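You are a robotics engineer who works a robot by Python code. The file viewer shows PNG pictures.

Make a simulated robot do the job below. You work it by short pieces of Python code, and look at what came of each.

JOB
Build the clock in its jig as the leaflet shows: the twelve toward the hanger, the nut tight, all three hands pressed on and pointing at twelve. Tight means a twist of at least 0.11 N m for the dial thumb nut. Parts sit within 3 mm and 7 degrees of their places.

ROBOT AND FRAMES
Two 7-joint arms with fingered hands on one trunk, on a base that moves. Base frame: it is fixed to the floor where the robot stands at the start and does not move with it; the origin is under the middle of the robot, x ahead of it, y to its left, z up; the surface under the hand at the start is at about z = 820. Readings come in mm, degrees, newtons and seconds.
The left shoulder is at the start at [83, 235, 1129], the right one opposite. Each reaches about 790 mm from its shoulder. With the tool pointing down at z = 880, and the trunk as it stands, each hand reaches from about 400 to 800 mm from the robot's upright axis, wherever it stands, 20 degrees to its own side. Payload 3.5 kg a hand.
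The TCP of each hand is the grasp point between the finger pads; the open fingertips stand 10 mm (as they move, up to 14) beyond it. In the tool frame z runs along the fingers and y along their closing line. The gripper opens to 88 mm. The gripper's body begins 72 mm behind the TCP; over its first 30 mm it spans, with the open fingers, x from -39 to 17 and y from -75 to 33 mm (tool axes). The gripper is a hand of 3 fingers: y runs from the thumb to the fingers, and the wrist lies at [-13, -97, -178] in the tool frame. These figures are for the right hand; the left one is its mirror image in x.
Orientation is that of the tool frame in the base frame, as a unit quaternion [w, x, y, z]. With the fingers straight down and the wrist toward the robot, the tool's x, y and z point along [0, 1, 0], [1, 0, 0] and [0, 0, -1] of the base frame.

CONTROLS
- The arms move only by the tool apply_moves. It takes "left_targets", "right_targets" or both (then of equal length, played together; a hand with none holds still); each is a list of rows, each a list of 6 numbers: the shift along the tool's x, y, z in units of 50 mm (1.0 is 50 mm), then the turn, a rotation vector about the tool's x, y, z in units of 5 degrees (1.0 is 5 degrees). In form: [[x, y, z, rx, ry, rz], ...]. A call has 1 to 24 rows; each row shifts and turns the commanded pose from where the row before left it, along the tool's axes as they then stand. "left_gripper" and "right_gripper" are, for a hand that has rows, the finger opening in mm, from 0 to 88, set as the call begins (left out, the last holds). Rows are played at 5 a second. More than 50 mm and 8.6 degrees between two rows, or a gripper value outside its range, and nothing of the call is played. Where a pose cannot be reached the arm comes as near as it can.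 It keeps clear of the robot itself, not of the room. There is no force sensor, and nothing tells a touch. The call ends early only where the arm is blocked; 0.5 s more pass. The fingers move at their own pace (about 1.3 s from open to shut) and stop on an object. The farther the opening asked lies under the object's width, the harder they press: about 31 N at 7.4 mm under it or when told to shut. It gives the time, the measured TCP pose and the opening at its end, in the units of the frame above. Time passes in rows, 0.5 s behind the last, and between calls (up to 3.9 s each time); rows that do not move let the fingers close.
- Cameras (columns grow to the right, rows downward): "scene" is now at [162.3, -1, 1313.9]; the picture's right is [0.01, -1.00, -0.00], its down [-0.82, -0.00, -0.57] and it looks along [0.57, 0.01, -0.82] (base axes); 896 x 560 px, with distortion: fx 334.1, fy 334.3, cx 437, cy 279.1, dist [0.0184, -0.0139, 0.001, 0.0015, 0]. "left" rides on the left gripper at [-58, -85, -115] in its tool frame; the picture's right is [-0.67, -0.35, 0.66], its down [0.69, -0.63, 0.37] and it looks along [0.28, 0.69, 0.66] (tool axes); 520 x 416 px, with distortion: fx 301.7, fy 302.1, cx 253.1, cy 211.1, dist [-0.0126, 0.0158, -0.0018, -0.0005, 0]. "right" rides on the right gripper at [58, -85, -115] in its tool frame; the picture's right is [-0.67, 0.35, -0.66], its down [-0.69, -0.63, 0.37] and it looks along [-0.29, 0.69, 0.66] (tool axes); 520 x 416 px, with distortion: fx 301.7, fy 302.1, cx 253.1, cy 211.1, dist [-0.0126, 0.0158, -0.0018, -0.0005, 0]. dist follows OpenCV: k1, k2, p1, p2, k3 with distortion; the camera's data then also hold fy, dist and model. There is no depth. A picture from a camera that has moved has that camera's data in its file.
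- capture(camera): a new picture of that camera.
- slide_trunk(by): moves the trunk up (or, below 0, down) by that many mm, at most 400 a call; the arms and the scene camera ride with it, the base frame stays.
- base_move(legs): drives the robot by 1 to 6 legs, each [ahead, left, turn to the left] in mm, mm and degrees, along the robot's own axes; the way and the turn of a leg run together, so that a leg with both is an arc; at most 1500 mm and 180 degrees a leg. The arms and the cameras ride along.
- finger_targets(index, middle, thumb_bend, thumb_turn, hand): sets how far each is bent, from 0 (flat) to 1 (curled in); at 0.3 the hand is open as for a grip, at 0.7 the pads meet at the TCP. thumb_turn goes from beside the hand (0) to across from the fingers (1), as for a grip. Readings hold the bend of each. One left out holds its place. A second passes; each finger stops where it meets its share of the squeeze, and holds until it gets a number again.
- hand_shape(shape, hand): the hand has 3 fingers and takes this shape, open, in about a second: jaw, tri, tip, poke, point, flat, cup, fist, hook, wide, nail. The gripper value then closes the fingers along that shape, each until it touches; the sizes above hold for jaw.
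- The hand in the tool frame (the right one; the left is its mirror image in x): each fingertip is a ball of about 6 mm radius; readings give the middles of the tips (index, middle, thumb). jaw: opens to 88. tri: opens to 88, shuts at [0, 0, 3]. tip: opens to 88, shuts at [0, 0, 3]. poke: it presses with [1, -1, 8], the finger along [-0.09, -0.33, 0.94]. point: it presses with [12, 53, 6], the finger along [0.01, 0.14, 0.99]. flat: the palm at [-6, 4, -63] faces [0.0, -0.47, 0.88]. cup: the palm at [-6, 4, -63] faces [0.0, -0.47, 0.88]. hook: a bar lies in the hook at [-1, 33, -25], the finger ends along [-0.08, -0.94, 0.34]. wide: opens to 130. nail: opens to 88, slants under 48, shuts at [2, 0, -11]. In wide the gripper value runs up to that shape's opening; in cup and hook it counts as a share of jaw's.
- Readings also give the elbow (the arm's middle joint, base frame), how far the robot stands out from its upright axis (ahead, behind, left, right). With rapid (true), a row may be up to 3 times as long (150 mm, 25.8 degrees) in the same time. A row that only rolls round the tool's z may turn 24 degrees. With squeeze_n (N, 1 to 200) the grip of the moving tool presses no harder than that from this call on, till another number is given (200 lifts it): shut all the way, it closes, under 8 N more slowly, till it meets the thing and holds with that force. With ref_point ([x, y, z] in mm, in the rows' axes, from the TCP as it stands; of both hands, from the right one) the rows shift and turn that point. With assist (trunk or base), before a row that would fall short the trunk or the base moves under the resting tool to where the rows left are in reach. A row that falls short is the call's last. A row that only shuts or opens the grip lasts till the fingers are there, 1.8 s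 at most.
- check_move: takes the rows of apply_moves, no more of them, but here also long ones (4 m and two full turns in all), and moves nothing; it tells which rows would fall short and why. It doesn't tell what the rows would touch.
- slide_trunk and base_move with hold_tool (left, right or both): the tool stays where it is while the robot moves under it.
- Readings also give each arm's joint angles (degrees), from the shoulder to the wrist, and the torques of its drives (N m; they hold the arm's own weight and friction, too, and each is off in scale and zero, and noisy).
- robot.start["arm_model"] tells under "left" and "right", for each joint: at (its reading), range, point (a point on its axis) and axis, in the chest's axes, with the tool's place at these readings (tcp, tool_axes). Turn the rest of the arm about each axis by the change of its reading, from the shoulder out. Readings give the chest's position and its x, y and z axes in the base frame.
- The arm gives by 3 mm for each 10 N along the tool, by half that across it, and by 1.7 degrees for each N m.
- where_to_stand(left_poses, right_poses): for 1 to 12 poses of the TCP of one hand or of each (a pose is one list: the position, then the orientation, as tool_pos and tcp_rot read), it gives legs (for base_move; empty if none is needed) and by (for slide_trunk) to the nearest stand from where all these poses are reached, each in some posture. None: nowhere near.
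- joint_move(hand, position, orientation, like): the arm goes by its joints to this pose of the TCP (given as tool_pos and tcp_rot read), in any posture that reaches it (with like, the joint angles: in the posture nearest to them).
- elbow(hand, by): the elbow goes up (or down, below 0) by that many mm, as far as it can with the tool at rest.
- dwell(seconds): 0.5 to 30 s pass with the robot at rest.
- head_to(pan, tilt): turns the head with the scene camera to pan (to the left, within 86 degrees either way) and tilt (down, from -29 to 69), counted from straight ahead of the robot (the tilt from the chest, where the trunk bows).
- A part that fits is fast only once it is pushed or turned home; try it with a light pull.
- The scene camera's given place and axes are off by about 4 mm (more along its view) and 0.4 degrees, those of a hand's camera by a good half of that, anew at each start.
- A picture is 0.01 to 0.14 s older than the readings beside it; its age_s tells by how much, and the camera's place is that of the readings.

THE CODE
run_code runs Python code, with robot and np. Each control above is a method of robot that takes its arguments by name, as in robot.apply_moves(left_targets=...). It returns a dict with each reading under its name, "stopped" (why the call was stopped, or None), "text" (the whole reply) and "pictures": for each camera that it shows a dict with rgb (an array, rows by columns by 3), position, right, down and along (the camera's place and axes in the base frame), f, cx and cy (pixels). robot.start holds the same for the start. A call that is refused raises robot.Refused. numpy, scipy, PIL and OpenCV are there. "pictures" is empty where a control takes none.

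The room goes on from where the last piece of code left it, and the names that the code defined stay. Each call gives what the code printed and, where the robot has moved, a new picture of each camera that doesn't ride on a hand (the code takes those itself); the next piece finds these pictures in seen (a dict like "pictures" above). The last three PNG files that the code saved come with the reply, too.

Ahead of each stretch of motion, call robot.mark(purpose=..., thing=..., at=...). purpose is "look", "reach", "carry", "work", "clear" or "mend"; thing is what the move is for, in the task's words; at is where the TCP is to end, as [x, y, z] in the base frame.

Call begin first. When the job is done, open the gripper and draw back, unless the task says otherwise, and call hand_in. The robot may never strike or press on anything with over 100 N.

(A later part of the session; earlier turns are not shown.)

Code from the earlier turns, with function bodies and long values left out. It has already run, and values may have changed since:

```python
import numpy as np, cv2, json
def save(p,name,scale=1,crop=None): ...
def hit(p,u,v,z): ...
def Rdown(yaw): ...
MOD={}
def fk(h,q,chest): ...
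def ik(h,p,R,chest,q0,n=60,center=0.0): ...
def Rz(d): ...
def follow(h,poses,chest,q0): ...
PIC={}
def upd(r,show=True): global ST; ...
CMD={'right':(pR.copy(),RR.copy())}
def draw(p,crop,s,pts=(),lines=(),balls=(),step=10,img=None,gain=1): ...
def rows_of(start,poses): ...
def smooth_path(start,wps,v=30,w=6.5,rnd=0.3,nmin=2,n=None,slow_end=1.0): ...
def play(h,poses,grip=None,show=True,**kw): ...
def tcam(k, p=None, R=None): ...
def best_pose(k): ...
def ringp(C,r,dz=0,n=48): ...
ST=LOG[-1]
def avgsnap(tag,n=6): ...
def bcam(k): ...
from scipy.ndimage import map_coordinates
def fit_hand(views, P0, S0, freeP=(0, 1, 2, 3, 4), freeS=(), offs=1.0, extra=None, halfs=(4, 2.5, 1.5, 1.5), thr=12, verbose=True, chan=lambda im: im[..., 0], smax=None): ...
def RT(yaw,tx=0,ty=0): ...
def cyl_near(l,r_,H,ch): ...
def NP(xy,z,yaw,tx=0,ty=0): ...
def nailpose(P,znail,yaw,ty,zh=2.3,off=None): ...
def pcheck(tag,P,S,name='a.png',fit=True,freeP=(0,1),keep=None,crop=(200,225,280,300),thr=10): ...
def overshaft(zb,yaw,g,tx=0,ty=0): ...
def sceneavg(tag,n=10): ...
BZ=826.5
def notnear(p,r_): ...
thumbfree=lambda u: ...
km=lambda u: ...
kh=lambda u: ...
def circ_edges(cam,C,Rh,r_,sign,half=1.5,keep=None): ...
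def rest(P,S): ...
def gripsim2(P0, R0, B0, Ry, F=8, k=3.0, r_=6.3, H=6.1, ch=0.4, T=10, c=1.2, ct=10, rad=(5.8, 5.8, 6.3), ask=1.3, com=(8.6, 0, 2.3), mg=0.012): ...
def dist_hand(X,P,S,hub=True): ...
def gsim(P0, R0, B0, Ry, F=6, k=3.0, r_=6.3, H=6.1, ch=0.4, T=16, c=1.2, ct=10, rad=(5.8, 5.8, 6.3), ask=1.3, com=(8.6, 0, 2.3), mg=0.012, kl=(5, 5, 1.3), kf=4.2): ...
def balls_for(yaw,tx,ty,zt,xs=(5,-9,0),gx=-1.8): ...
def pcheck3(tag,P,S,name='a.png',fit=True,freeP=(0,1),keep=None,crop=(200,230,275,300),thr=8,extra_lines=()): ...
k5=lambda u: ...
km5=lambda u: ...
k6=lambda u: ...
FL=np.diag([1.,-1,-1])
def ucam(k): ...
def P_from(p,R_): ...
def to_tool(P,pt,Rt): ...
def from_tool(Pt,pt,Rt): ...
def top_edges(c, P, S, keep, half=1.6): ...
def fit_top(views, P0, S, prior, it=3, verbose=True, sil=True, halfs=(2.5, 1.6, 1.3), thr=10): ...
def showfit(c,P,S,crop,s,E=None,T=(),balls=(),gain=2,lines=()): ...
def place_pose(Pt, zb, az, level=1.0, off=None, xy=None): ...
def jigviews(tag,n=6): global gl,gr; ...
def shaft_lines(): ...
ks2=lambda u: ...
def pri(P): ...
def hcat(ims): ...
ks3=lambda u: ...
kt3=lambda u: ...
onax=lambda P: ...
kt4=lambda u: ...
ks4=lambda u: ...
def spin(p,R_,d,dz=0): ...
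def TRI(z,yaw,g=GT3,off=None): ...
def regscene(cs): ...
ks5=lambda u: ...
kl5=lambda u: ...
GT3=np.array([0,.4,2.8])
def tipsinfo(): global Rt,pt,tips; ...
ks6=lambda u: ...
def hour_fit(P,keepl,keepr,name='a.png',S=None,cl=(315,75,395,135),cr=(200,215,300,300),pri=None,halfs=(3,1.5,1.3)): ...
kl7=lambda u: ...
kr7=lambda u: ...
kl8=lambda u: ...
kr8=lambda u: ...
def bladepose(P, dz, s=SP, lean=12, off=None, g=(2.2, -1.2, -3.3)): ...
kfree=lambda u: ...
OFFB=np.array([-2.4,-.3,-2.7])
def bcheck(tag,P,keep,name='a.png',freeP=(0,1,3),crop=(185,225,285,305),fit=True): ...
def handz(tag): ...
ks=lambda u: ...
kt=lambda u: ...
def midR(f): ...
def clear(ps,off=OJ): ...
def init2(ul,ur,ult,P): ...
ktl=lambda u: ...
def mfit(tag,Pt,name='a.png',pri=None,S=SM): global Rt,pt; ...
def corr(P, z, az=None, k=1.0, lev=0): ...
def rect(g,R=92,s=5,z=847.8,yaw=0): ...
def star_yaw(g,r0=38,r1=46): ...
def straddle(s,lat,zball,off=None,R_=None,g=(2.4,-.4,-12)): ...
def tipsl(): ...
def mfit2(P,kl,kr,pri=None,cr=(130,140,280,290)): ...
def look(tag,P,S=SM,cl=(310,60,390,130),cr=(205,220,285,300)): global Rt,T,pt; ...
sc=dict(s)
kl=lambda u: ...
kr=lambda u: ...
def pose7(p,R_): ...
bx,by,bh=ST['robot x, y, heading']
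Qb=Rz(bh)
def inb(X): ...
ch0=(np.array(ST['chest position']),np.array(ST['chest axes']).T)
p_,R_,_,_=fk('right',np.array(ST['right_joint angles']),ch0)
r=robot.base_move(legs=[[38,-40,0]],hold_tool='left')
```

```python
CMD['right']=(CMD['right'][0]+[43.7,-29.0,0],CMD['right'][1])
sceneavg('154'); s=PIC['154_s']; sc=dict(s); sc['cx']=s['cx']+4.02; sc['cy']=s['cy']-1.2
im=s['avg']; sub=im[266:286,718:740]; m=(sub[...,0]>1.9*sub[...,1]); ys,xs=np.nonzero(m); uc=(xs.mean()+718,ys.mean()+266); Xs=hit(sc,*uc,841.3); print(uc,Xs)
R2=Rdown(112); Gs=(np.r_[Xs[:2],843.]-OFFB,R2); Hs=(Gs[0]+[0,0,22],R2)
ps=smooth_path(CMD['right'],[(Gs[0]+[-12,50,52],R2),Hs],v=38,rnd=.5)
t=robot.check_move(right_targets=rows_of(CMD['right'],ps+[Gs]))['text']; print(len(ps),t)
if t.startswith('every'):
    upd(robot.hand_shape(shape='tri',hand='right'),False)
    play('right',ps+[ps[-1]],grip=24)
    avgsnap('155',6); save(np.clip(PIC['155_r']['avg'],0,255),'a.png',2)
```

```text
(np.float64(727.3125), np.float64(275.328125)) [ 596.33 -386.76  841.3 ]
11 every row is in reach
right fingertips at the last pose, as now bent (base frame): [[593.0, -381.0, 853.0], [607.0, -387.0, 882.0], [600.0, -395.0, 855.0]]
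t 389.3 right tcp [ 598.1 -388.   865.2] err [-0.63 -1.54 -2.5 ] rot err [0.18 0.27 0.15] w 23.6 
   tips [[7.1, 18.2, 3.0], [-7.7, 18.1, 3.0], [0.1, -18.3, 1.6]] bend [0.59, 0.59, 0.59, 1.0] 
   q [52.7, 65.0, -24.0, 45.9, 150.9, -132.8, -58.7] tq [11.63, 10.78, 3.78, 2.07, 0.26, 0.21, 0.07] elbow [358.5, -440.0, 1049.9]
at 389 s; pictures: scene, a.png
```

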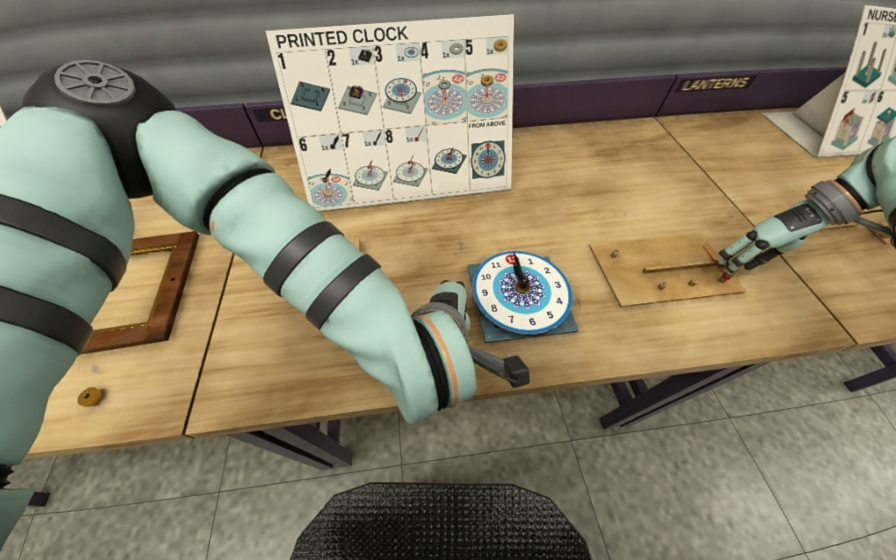

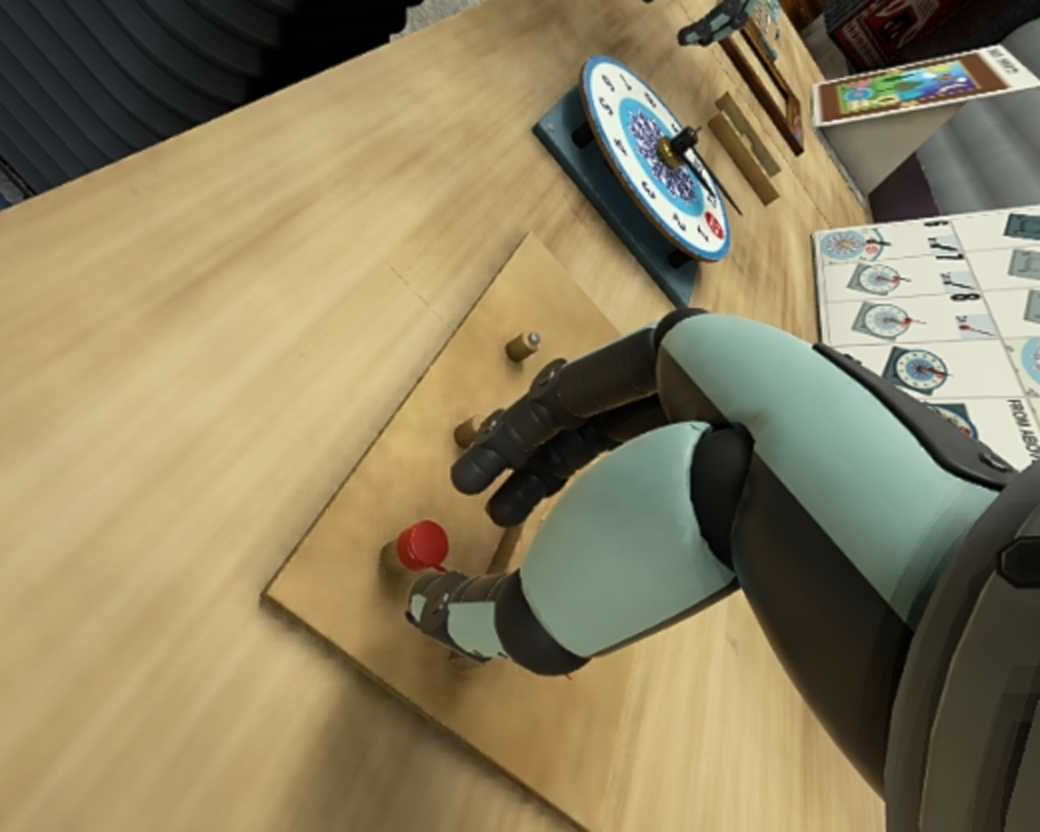

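```python
c=bcam('155_r'); pt,Rt=best_pose('155_r'); print(pt,pt-CMD['right'][0])
SS=np.array([6.3,6.2,1.0,60,1.0,70,1.2]); PS=np.r_[Xs[:2],838,23.3,0,0]
crop=(180,245,245,305)
save(hcat([showfit(c,PS,SS,crop,13,None,gain=1.5),draw(c,crop,13,gain=1.5,img=c['avg'])]),'a.png',1)
save(draw(c,(270,320,300,350),20,gain=1.5,img=c['avg']),'b.png',1)
import dis; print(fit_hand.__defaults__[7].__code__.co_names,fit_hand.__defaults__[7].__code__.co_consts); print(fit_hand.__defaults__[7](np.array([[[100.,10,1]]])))
```

```text
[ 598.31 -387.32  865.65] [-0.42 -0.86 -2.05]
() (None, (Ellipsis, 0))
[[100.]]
at 389 s; pictures: a.png, b.png
```

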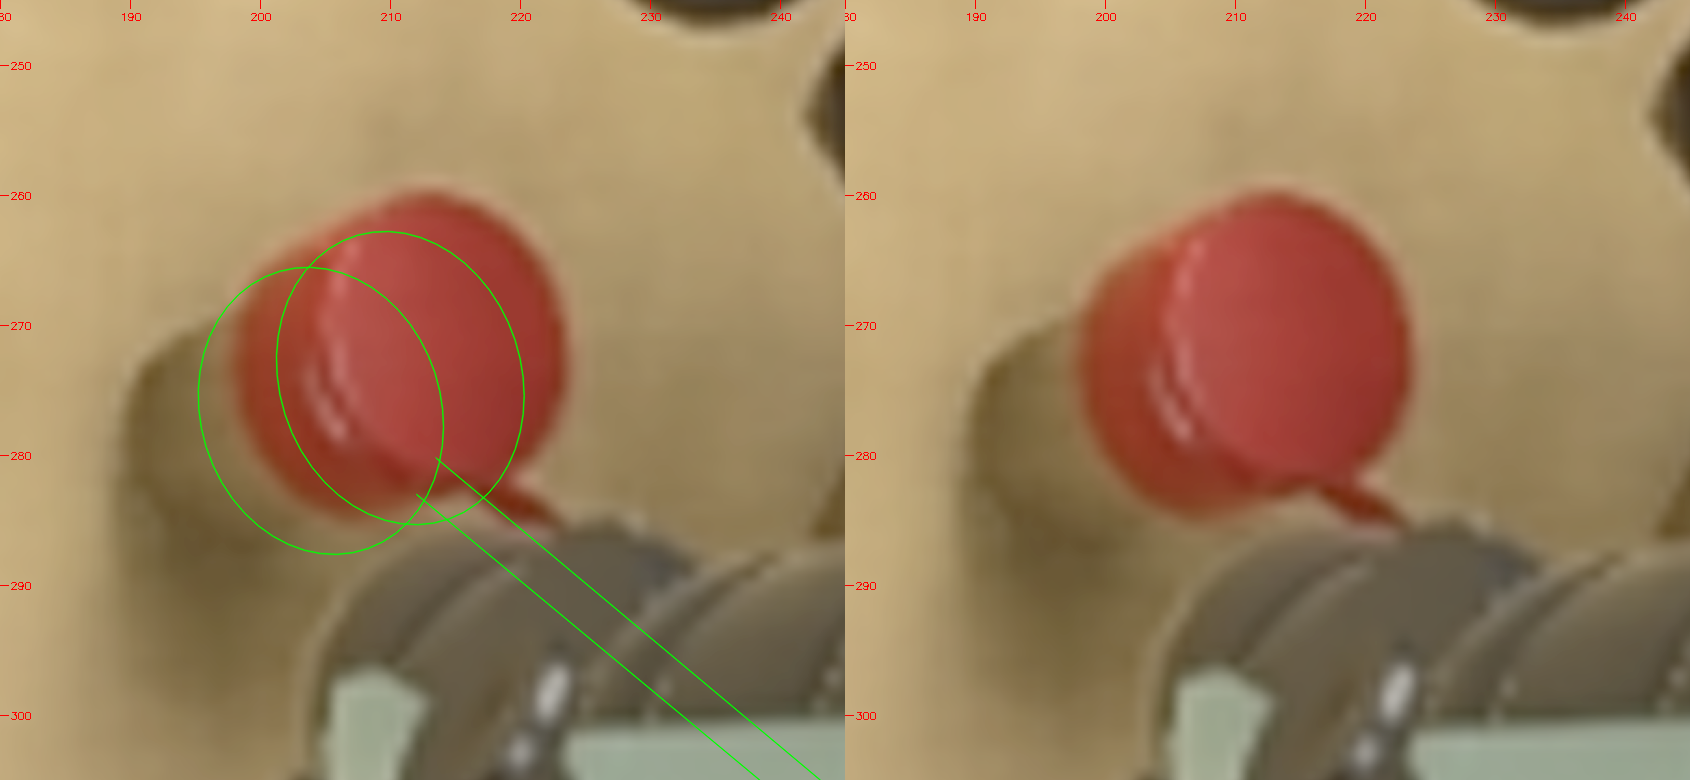

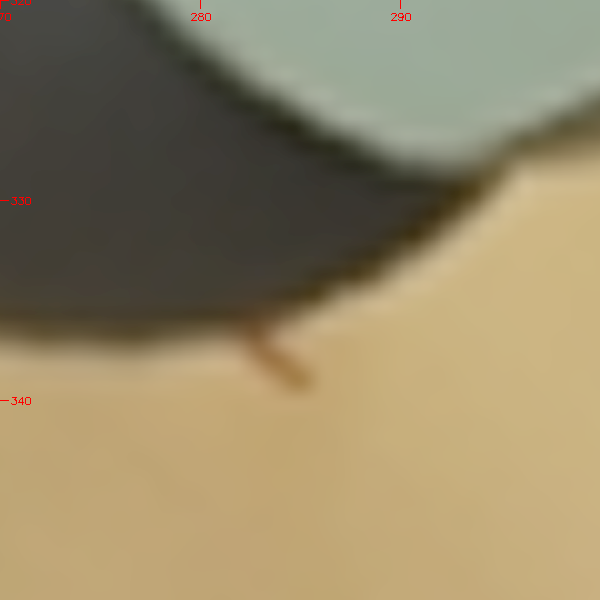

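```python
green=lambda im:im[...,1]
kS=lambda u:(u[:,1]<281)&~((u[:,0]<200)&(u[:,1]>268))|((u[:,0]>203)&(u[:,0]<213)&(u[:,1]>281))
redch=lambda im:(im[...,1]-0.62*im[...,0])*2+100
for z in (836,838,840):
    X=hit(c,210.5,272,z+3.3); P0=np.r_[X[:2],z,23.3,0,0]
    P,S,O,E=fit_hand([(c,lambda u:(u[:,1]<281)|(u[:,0]<213))],P0,SS,freeP=(0,1),freeS=(0,1),offs=0,halfs=(3,2,1.5),thr=8,chan=lambda im:im[...,1]-0.5*im[...,0])
    tip=hit(c,285.5,339.5,z+.6); d=tip[:2]-P[:2]; print('   tip',tip,np.linalg.norm(d),np.degrees(np.arctan2(d[1],d[0])),'scene',hit(sc,*uc,z+3.3))
    if z==838: PS,SS2,E0=P,S,E
# post foot
G=c['avg'].mean(2); pts=[]
for v in np.arange(271,283,1.):
    us=np.arange(186,196,.1); g=map_coordinates(G,[np.full(len(us),v),us-.5],order=3)-map_coordinates(G,[np.full(len(us),v),us+.5],order=3); pts.append((us[g.argmax()],v))
F=np.array([hit(c,u,v,BZ) for u,v in pts]); print(np.round(pts,1).tolist()); print('foot dist from hub axis',np.linalg.norm(F[:,:2]-PS[:2],axis=1))
a=showfit(c,PS,SS2,crop,13,E0[0],gain=1.5,lines=[ringp(np.r_[PS[:2],BZ],4.5)])
save(hcat([a,draw(c,(245,155,285,195),19,gain=1.5,img=c['avg'])]),'a.png',1)
```

```text
P [ 596.14 -383.23  836.     23.3     0.      0.  ] S [ 6.38  8.02  1.   60.    1.   70.    1.2 ] O [0. 0.] 
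  sd [0.07 0.14 0.09 0.32] n [48] mad 0.08
   tip [ 660.54 -355.68  836.6 ] 70.04479587905055 23.160753016599514 scene [ 598.23 -388.37  839.3 ]
P [ 595.88 -384.67  838.     23.3     0.      0.  ] S [ 6.28  7.94  1.   60.    1.   70.    1.2 ] O [0. 0.] 
  sd [0.07 0.13 0.09 0.3 ] n [48] mad 0.09
   tip [ 659.4  -357.49  838.6 ] 69.09583587503151 23.16364716870054 scene [ 596.33 -386.76  841.3 ]
P [ 595.63 -386.09  840.     23.3     0.      0.  ] S [ 6.2   7.83  1.   60.    1.   70.    1.2 ] O [0. 0.] 
  sd [0.07 0.13 0.09 0.31] n [48] mad 0.09
   tip [ 658.27 -359.3   840.6 ] 68.12881085580862 23.158549149745046 scene [ 594.43 -385.15  843.3 ]
[[193.3, 271.0], [191.8, 272.0], [190.8, 273.0], [190.5, 274.0], [190.0, 275.0], [189.6, 276.0], [189.5, 277.0], [189.4, 278.0], [189.3, 279.0], [189.4, 280.0], [189.4, 281.0], [188.6, 282.0]]
foot dist from hub axis [4.79 4.77 4.8  4.63 4.66 4.73 4.7  4.75 4.86 4.92 5.11 5.85]
at 389 s; pictures: a.png
```

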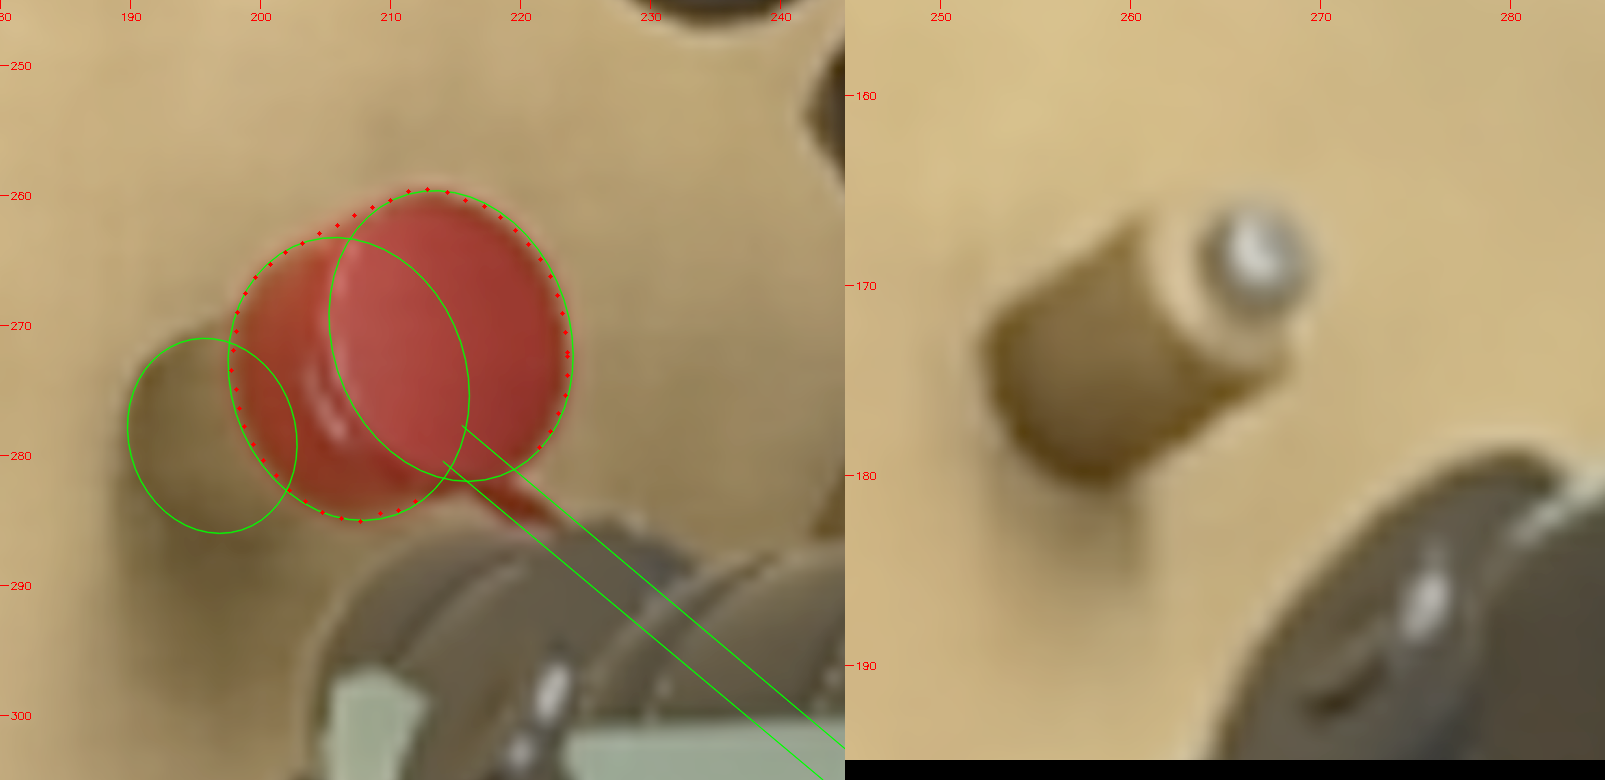

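```python
SS=np.array([6.3,7.6,.65,60,.5,69.5,1.0]); PS=np.r_[595.9,-384.6,838,23.2,0,0]
offS=pt-CMD['right'][0]; R2=Rdown(112)
G=(PS[:3]+[0,0,3.7]-R2@GT3-offS,R2); print(G[0],CMD['right'][0])
p0=CMD['right'][0]
ps=[(np.r_[p0[:2]+(G[0][:2]-p0[:2])*a,p0[2]+(G[0][2]-p0[2])*b],R2) for a,b in ((.4,.1),(.9,.35),(1,.65),(1,.88),(1,1),(1,1))]
play('right',ps,grip=18)
chS=lambda im:im[...,1]-0.5*im[...,0]
avgsnap('156',6); c2=bcam('156_r'); pt,Rt=best_pose('156_r'); print(pt,pt-CMD['right'][0])
T=np.array([pt+Rt@np.array(t) for t in ST['right_fingertips']])
crop=(200,225,275,295)
save(hcat([showfit(c2,PS,SS,crop,12,None,gain=1.6,balls=[(T[0],5.8),(T[1],5.8),(T[2],6.2)]),draw(c2,crop,12,gain=1.6,img=c2['avg'])]),'a.png',1)
save(np.clip(c2['avg'],0,255),'b.png',2)
```

```text
[ 596.47 -384.11  846.55] [ 598.73 -386.46  867.7 ]
t 390.5 right tcp [ 596.5 -386.5  842.9] err [ 0.03 -2.39 -3.65] rot err [0.07 0.25 0.15] w 16.7 
   tips [[6.9, 15.7, 3.6], [-7.1, 14.6, 3.1], [0.3, -15.7, 2.8]] bend [0.61, 0.62, 0.62, 1.0] 
   q [51.1, 63.1, -23.1, 45.1, 147.3, -130.2, -61.8] tq [11.72, 10.62, 3.82, 2.02, 0.24, 0.18, 0.08] elbow [356.2, -435.5, 1037.5]
[ 596.65 -385.79  843.09] [ 0.18 -1.68 -3.46]
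at 391 s; pictures: scene, a.png, b.png
```

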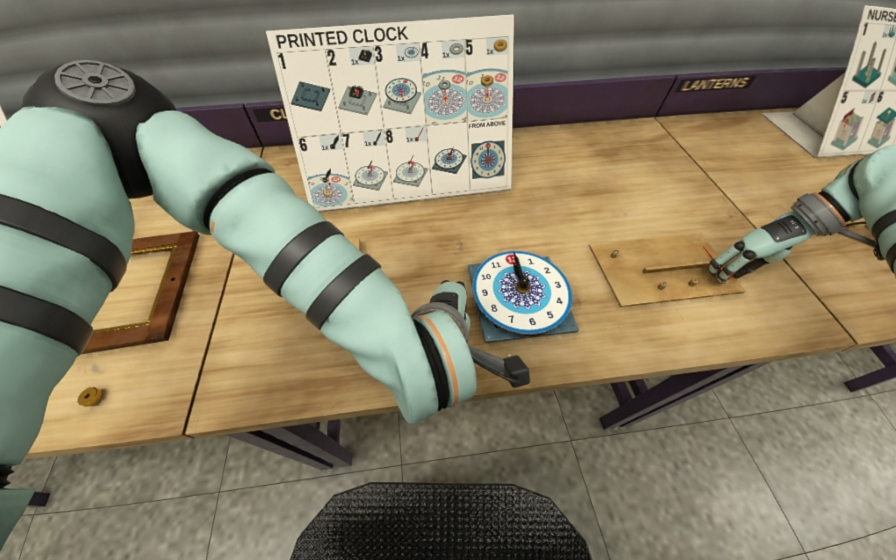

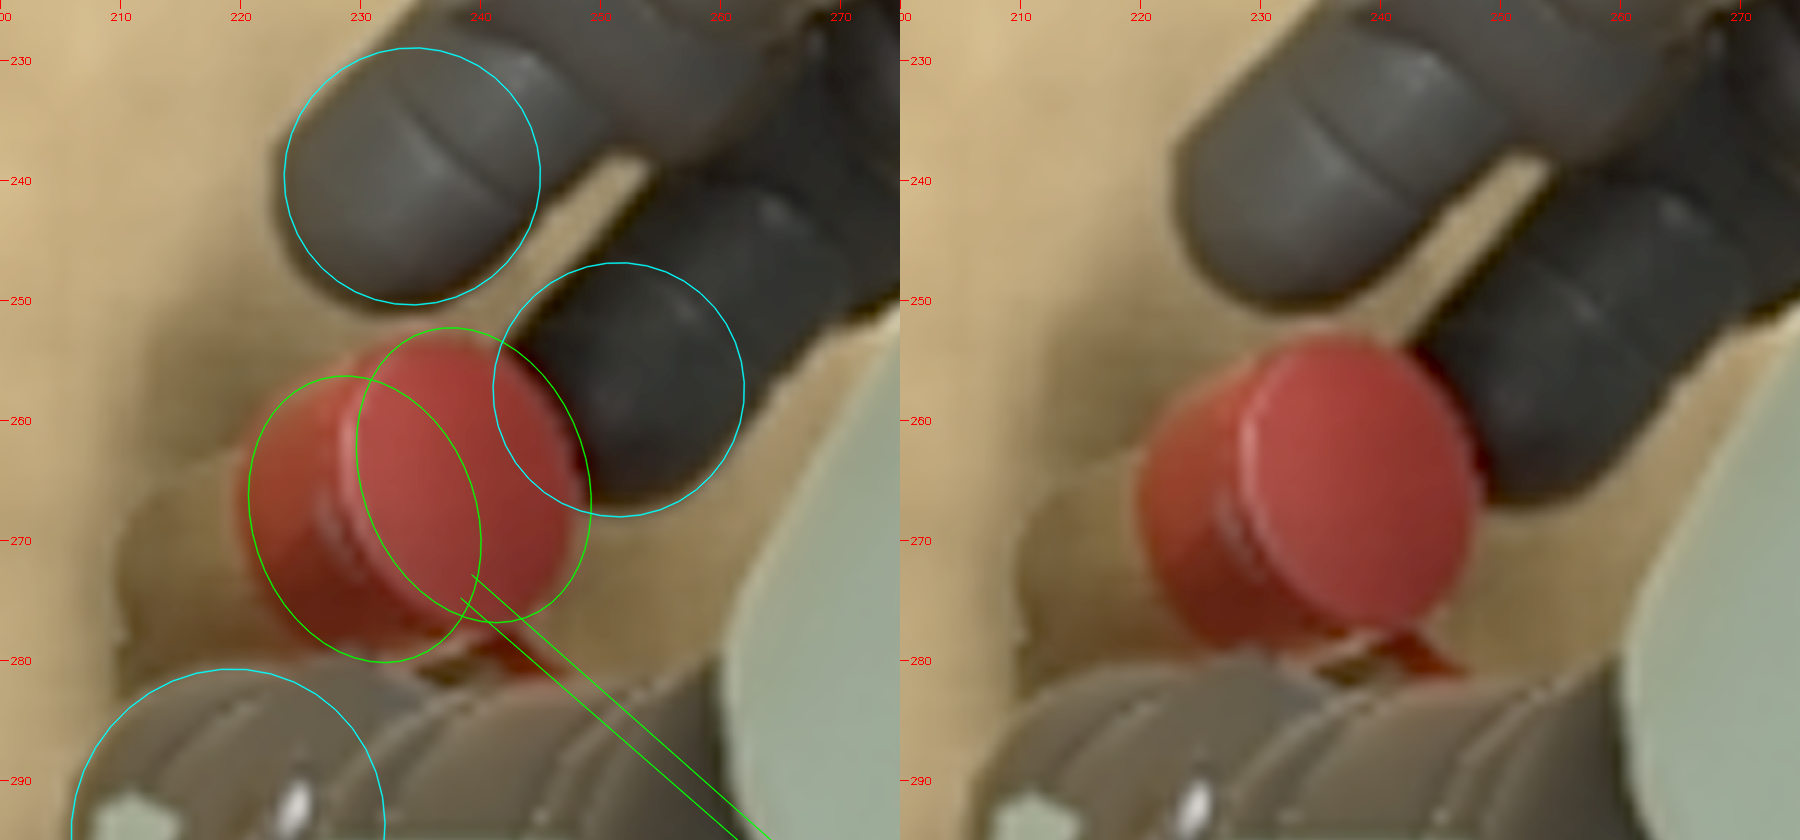

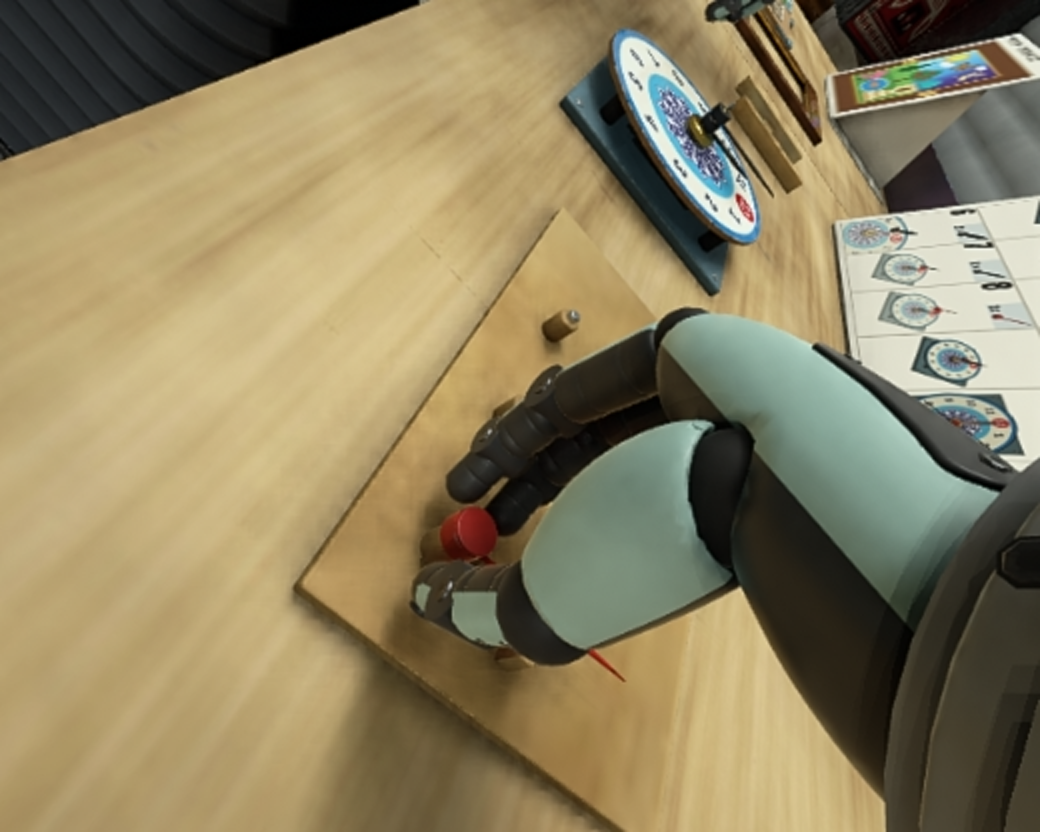

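```python
p5,R5=best_pose('155_r'); p6,R6=best_pose('156_r')
def chest(s): return (np.array(s['chest position']),np.array(s['chest axes']).T)
f5=fk('right',np.array(PIC['155_r']['state']['right_joint angles']),chest(PIC['155_r']['state']))[0]; f6=fk('right',np.array(PIC['156_r']['state']['right_joint angles']),chest(PIC['156_r']['state']))[0]
dc=G[0]-np.array([598.73,-386.46,867.7]); print('moved: readings',p6-p5,'fk',f6-f5,'cmd',dc)
for nm,d in (('read',p6-p5),('fk',f6-f5),('cmd',dc)):
    cb=tcam('156_r',p5+d,R6); cb['avg']=PIC['156_r']['avg']
    P,S,O,E=fit_hand([(c,lambda u:(u[:,1]<281)|(u[:,0]<213)),(cb,lambda u:(u[:,1]<277)&((u[:,0]<241)|(u[:,1]>269)))],PS,SS,freeP=(0,1,2),freeS=(0,1),offs=0,halfs=(3,2,1.5),thr=8,chan=chS)
    print(nm,'hub mid in tool',R6.T@(P[:3]+[0,0,S[1]/2]-(p5+d)))
    if nm=='cmd': Pc,Sc,Ec,cc=P,S,E,cb
# single view, size known
P,S,O,E=fit_hand([(c2,lambda u:(u[:,1]<277)&((u[:,0]<241)|(u[:,1]>269)))],PS,np.r_[6.3,Sc[1],SS[2:]],freeP=(0,1,2),offs=0,halfs=(3,2,1.5),thr=8,chan=chS); print('single',R6.T@(P[:3]+[0,0,S[1]/2]-p6))
save(showfit(cc,Pc,Sc,crop,12,Ec[1],gain=1.6),'a.png',1)
```

```text
moved: readings [ -1.66   1.54 -22.55] fk [ -1.33   2.03 -22.21] cmd [ -2.26   2.35 -21.15]
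P [ 596.81 -379.7   830.91   23.2     0.      0.  ] S [ 6.55  8.49  0.65 60.    0.5  69.5   1.  ] O [0. 0. 0. 0.] 
  sd [0.15 0.72 0.93 0.1  0.27] n [48, 32] mad 0.11
read hub mid in tool [-2.47  5.56  7.95]
P [ 595.89 -385.18  838.53   23.2     0.      0.  ] S [ 6.19  8.14  0.65 60.    0.5  69.5   1.  ] O [0. 0. 0. 0.] 
  sd [0.15 0.72 0.92 0.1  0.27] n [48, 31] mad 0.11
fk hub mid in tool [0.96 0.51 0.83]
P [ 595.29 -387.45  842.28   23.2     0.      0.  ] S [ 6.22  7.16  0.65 60.    0.5  69.5   1.  ] O [0. 0. 0. 0.] 
  sd [0.17 0.76 1.02 0.1  0.29] n [48, 29] mad 0.19
cmd hub mid in tool [ 1.65 -2.   -1.36]
P [ 595.54 -387.2   840.2    23.2     0.      0.  ] S [ 6.3   7.16  0.65 60.    0.5  69.5   1.  ] O [0. 0.] 
  sd [0.16 0.74 0.9 ] n [31] mad 0.24
single [ 1.56 -0.88 -0.69]
at 391 s; pictures: a.png
```

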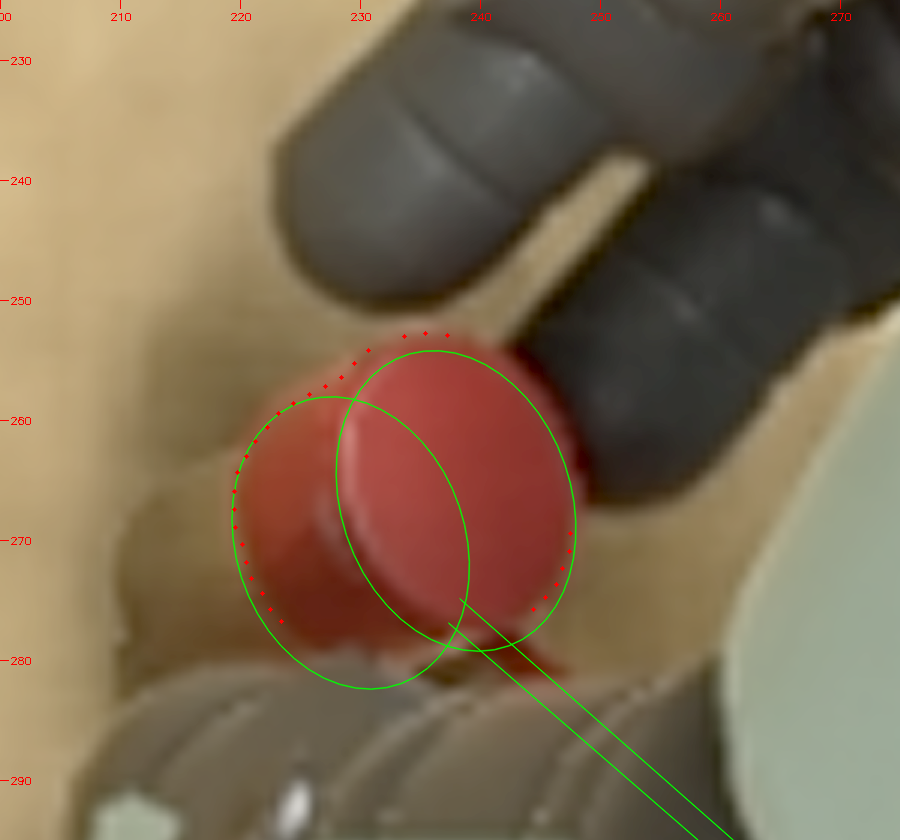

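```python
p0,R0=CMD['right']; p1=p0+R0@np.array([.65,.5,-1.3])
play('right',[(p0+(p1-p0)*.6,R0),(p1,R0)],show=False)
play('right',[(p1,R0)]*5,grip=5.5,squeeze_n=3)
avgsnap('157',4); cu=ucam('157_r')
def tb(): 
    t=ST['right_fingertips']; return [(FL@np.array(t[0]),5.8),(FL@np.array(t[1]),5.8),(FL@np.array(t[2]),6.2)]
PtS=np.r_[0,-.4,-6.6,-179,0,0]
save(hcat([showfit(cu,PtS,SS,crop,12,None,gain=1.6,balls=tb()),draw(cu,crop,12,gain=1.6,img=cu['avg'])]),'a.png',1)
save(np.clip(cu['avg'],0,255),'b.png',2)
```

```text
t 392.6 right tcp [ 595.1 -384.6  846.2] err [-0.58 -0.71 -1.65] rot err [0.07 0.25 0.15] w 5.8 
   tips [[8.1, 9.2, 4.1], [-6.5, 10.0, 2.5], [-0.5, -11.1, 3.3]] bend [0.67, 0.66, 0.67, 1.0] 
   q [50.8, 63.5, -23.0, 46.0, 147.7, -130.1, -61.3] tq [11.28, 11.05, 3.88, 1.67, 0.29, 0.12, 0.05] elbow [353.8, -440.0, 1041.4]
at 393 s; pictures: scene, a.png, b.png
```

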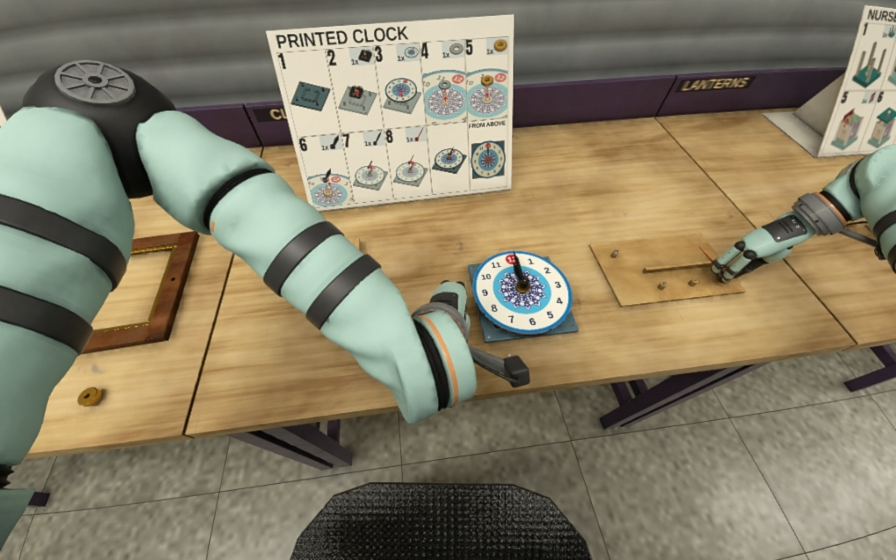

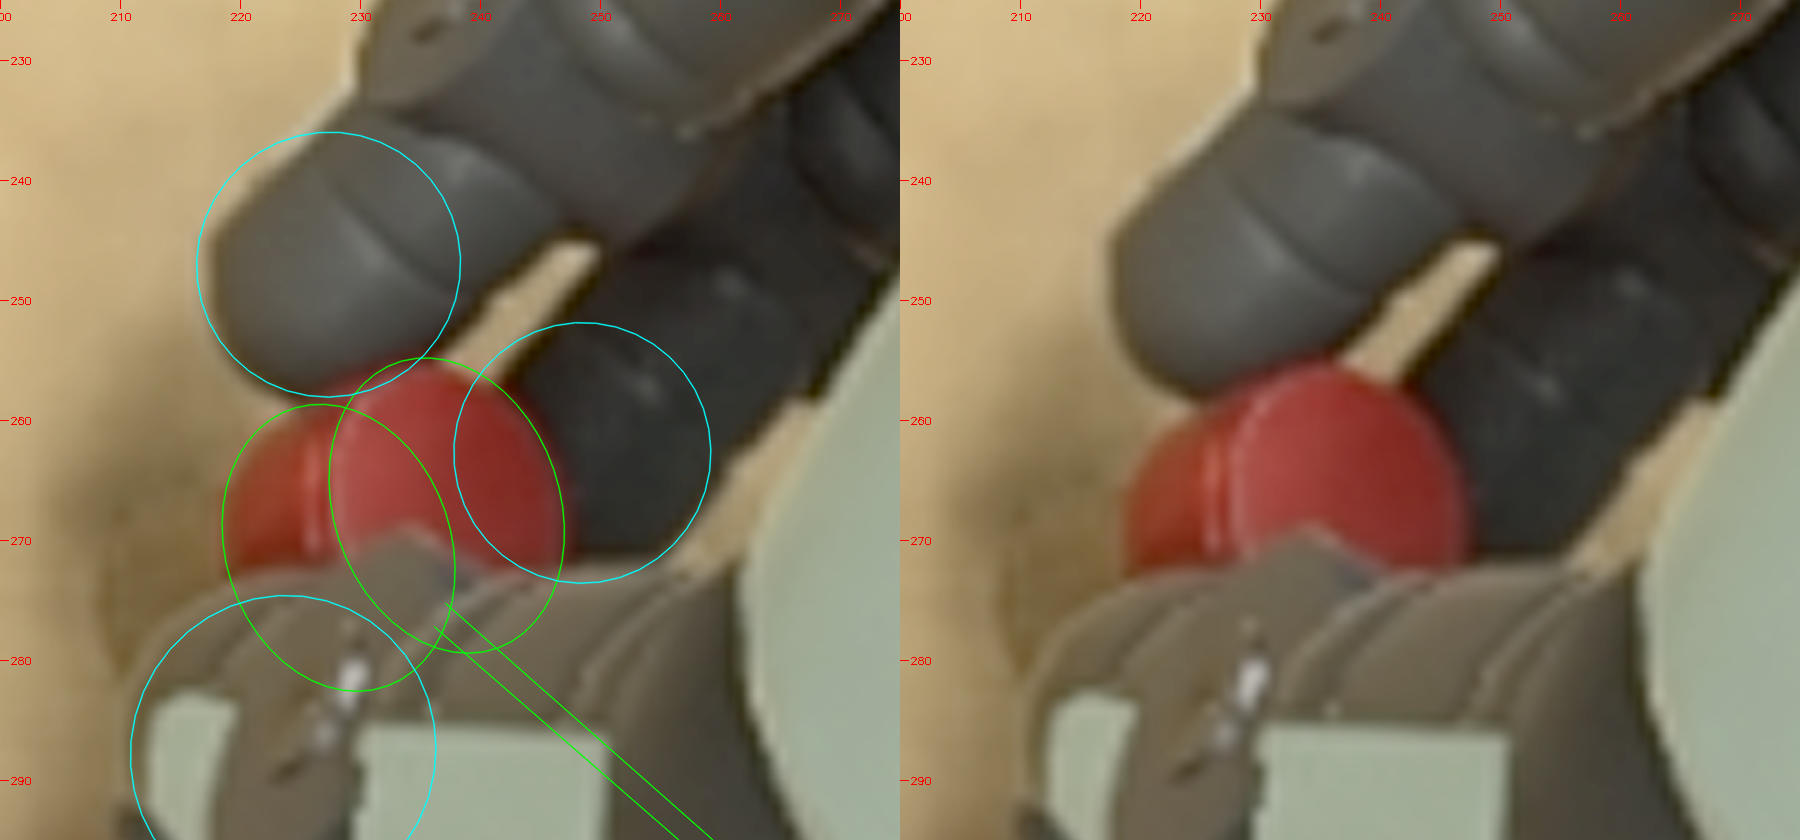

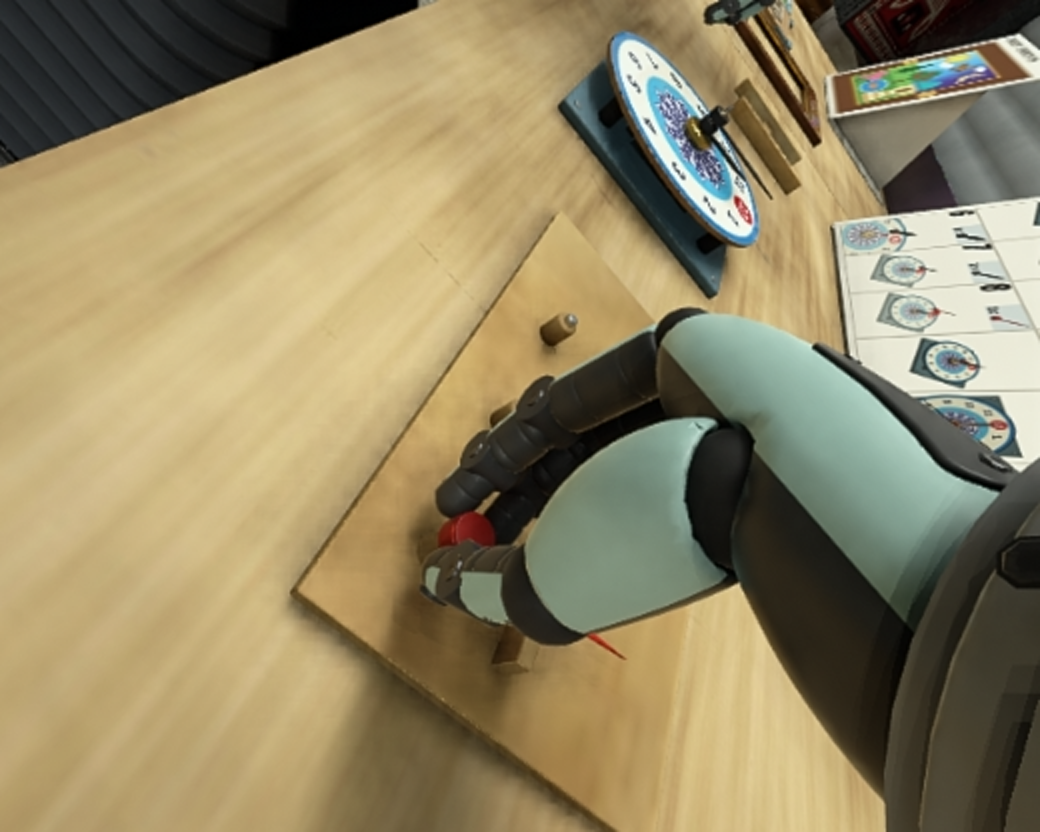

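```python
def redtip(c,box):
    x0,y0,x1,y1=box; im=c['avg'][y0:y1,x0:x1]; return im
p0,R0=CMD['right']
robot.mark(purpose='carry',thing='second hand',at=[595,-385,860])
play('right',[(p0+[0,0,z],R0) for z in (1.5,4.5,9,13)])
avgsnap('158',4); cu2=ucam('158_r')
cropT=(270,290,340,360)
save(hcat([showfit(cu2,PtS,SS,crop,12,None,gain=1.6,balls=tb()),draw(cu2,cropT,12,gain=1.3,img=cu2['avg'])]),'a.png',1)
save(hcat([draw(cu,cropT,12,gain=1.3,img=cu['avg']),draw(c2,cropT,12,gain=1.3,img=c2['avg'])]),'b.png',1)
```

```text
t 393.8 right tcp [ 594.8 -385.   858.9] err [-0.88 -1.11 -1.95] rot err [-0.13  0.09  0.15] w 6.0 
   tips [[7.2, 9.0, 2.7], [-8.0, 9.1, 4.5], [0.2, -10.0, 3.2]] bend [0.67, 0.66, 0.67, 1.0] 
   q [51.3, 64.8, -23.4, 47.4, 149.8, -131.3, -59.1] tq [11.31, 10.95, 3.89, 1.75, 0.33, 0.14, 0.02] elbow [356.1, -444.7, 1046.3]
at 394 s; pictures: scene, a.png, b.png
```

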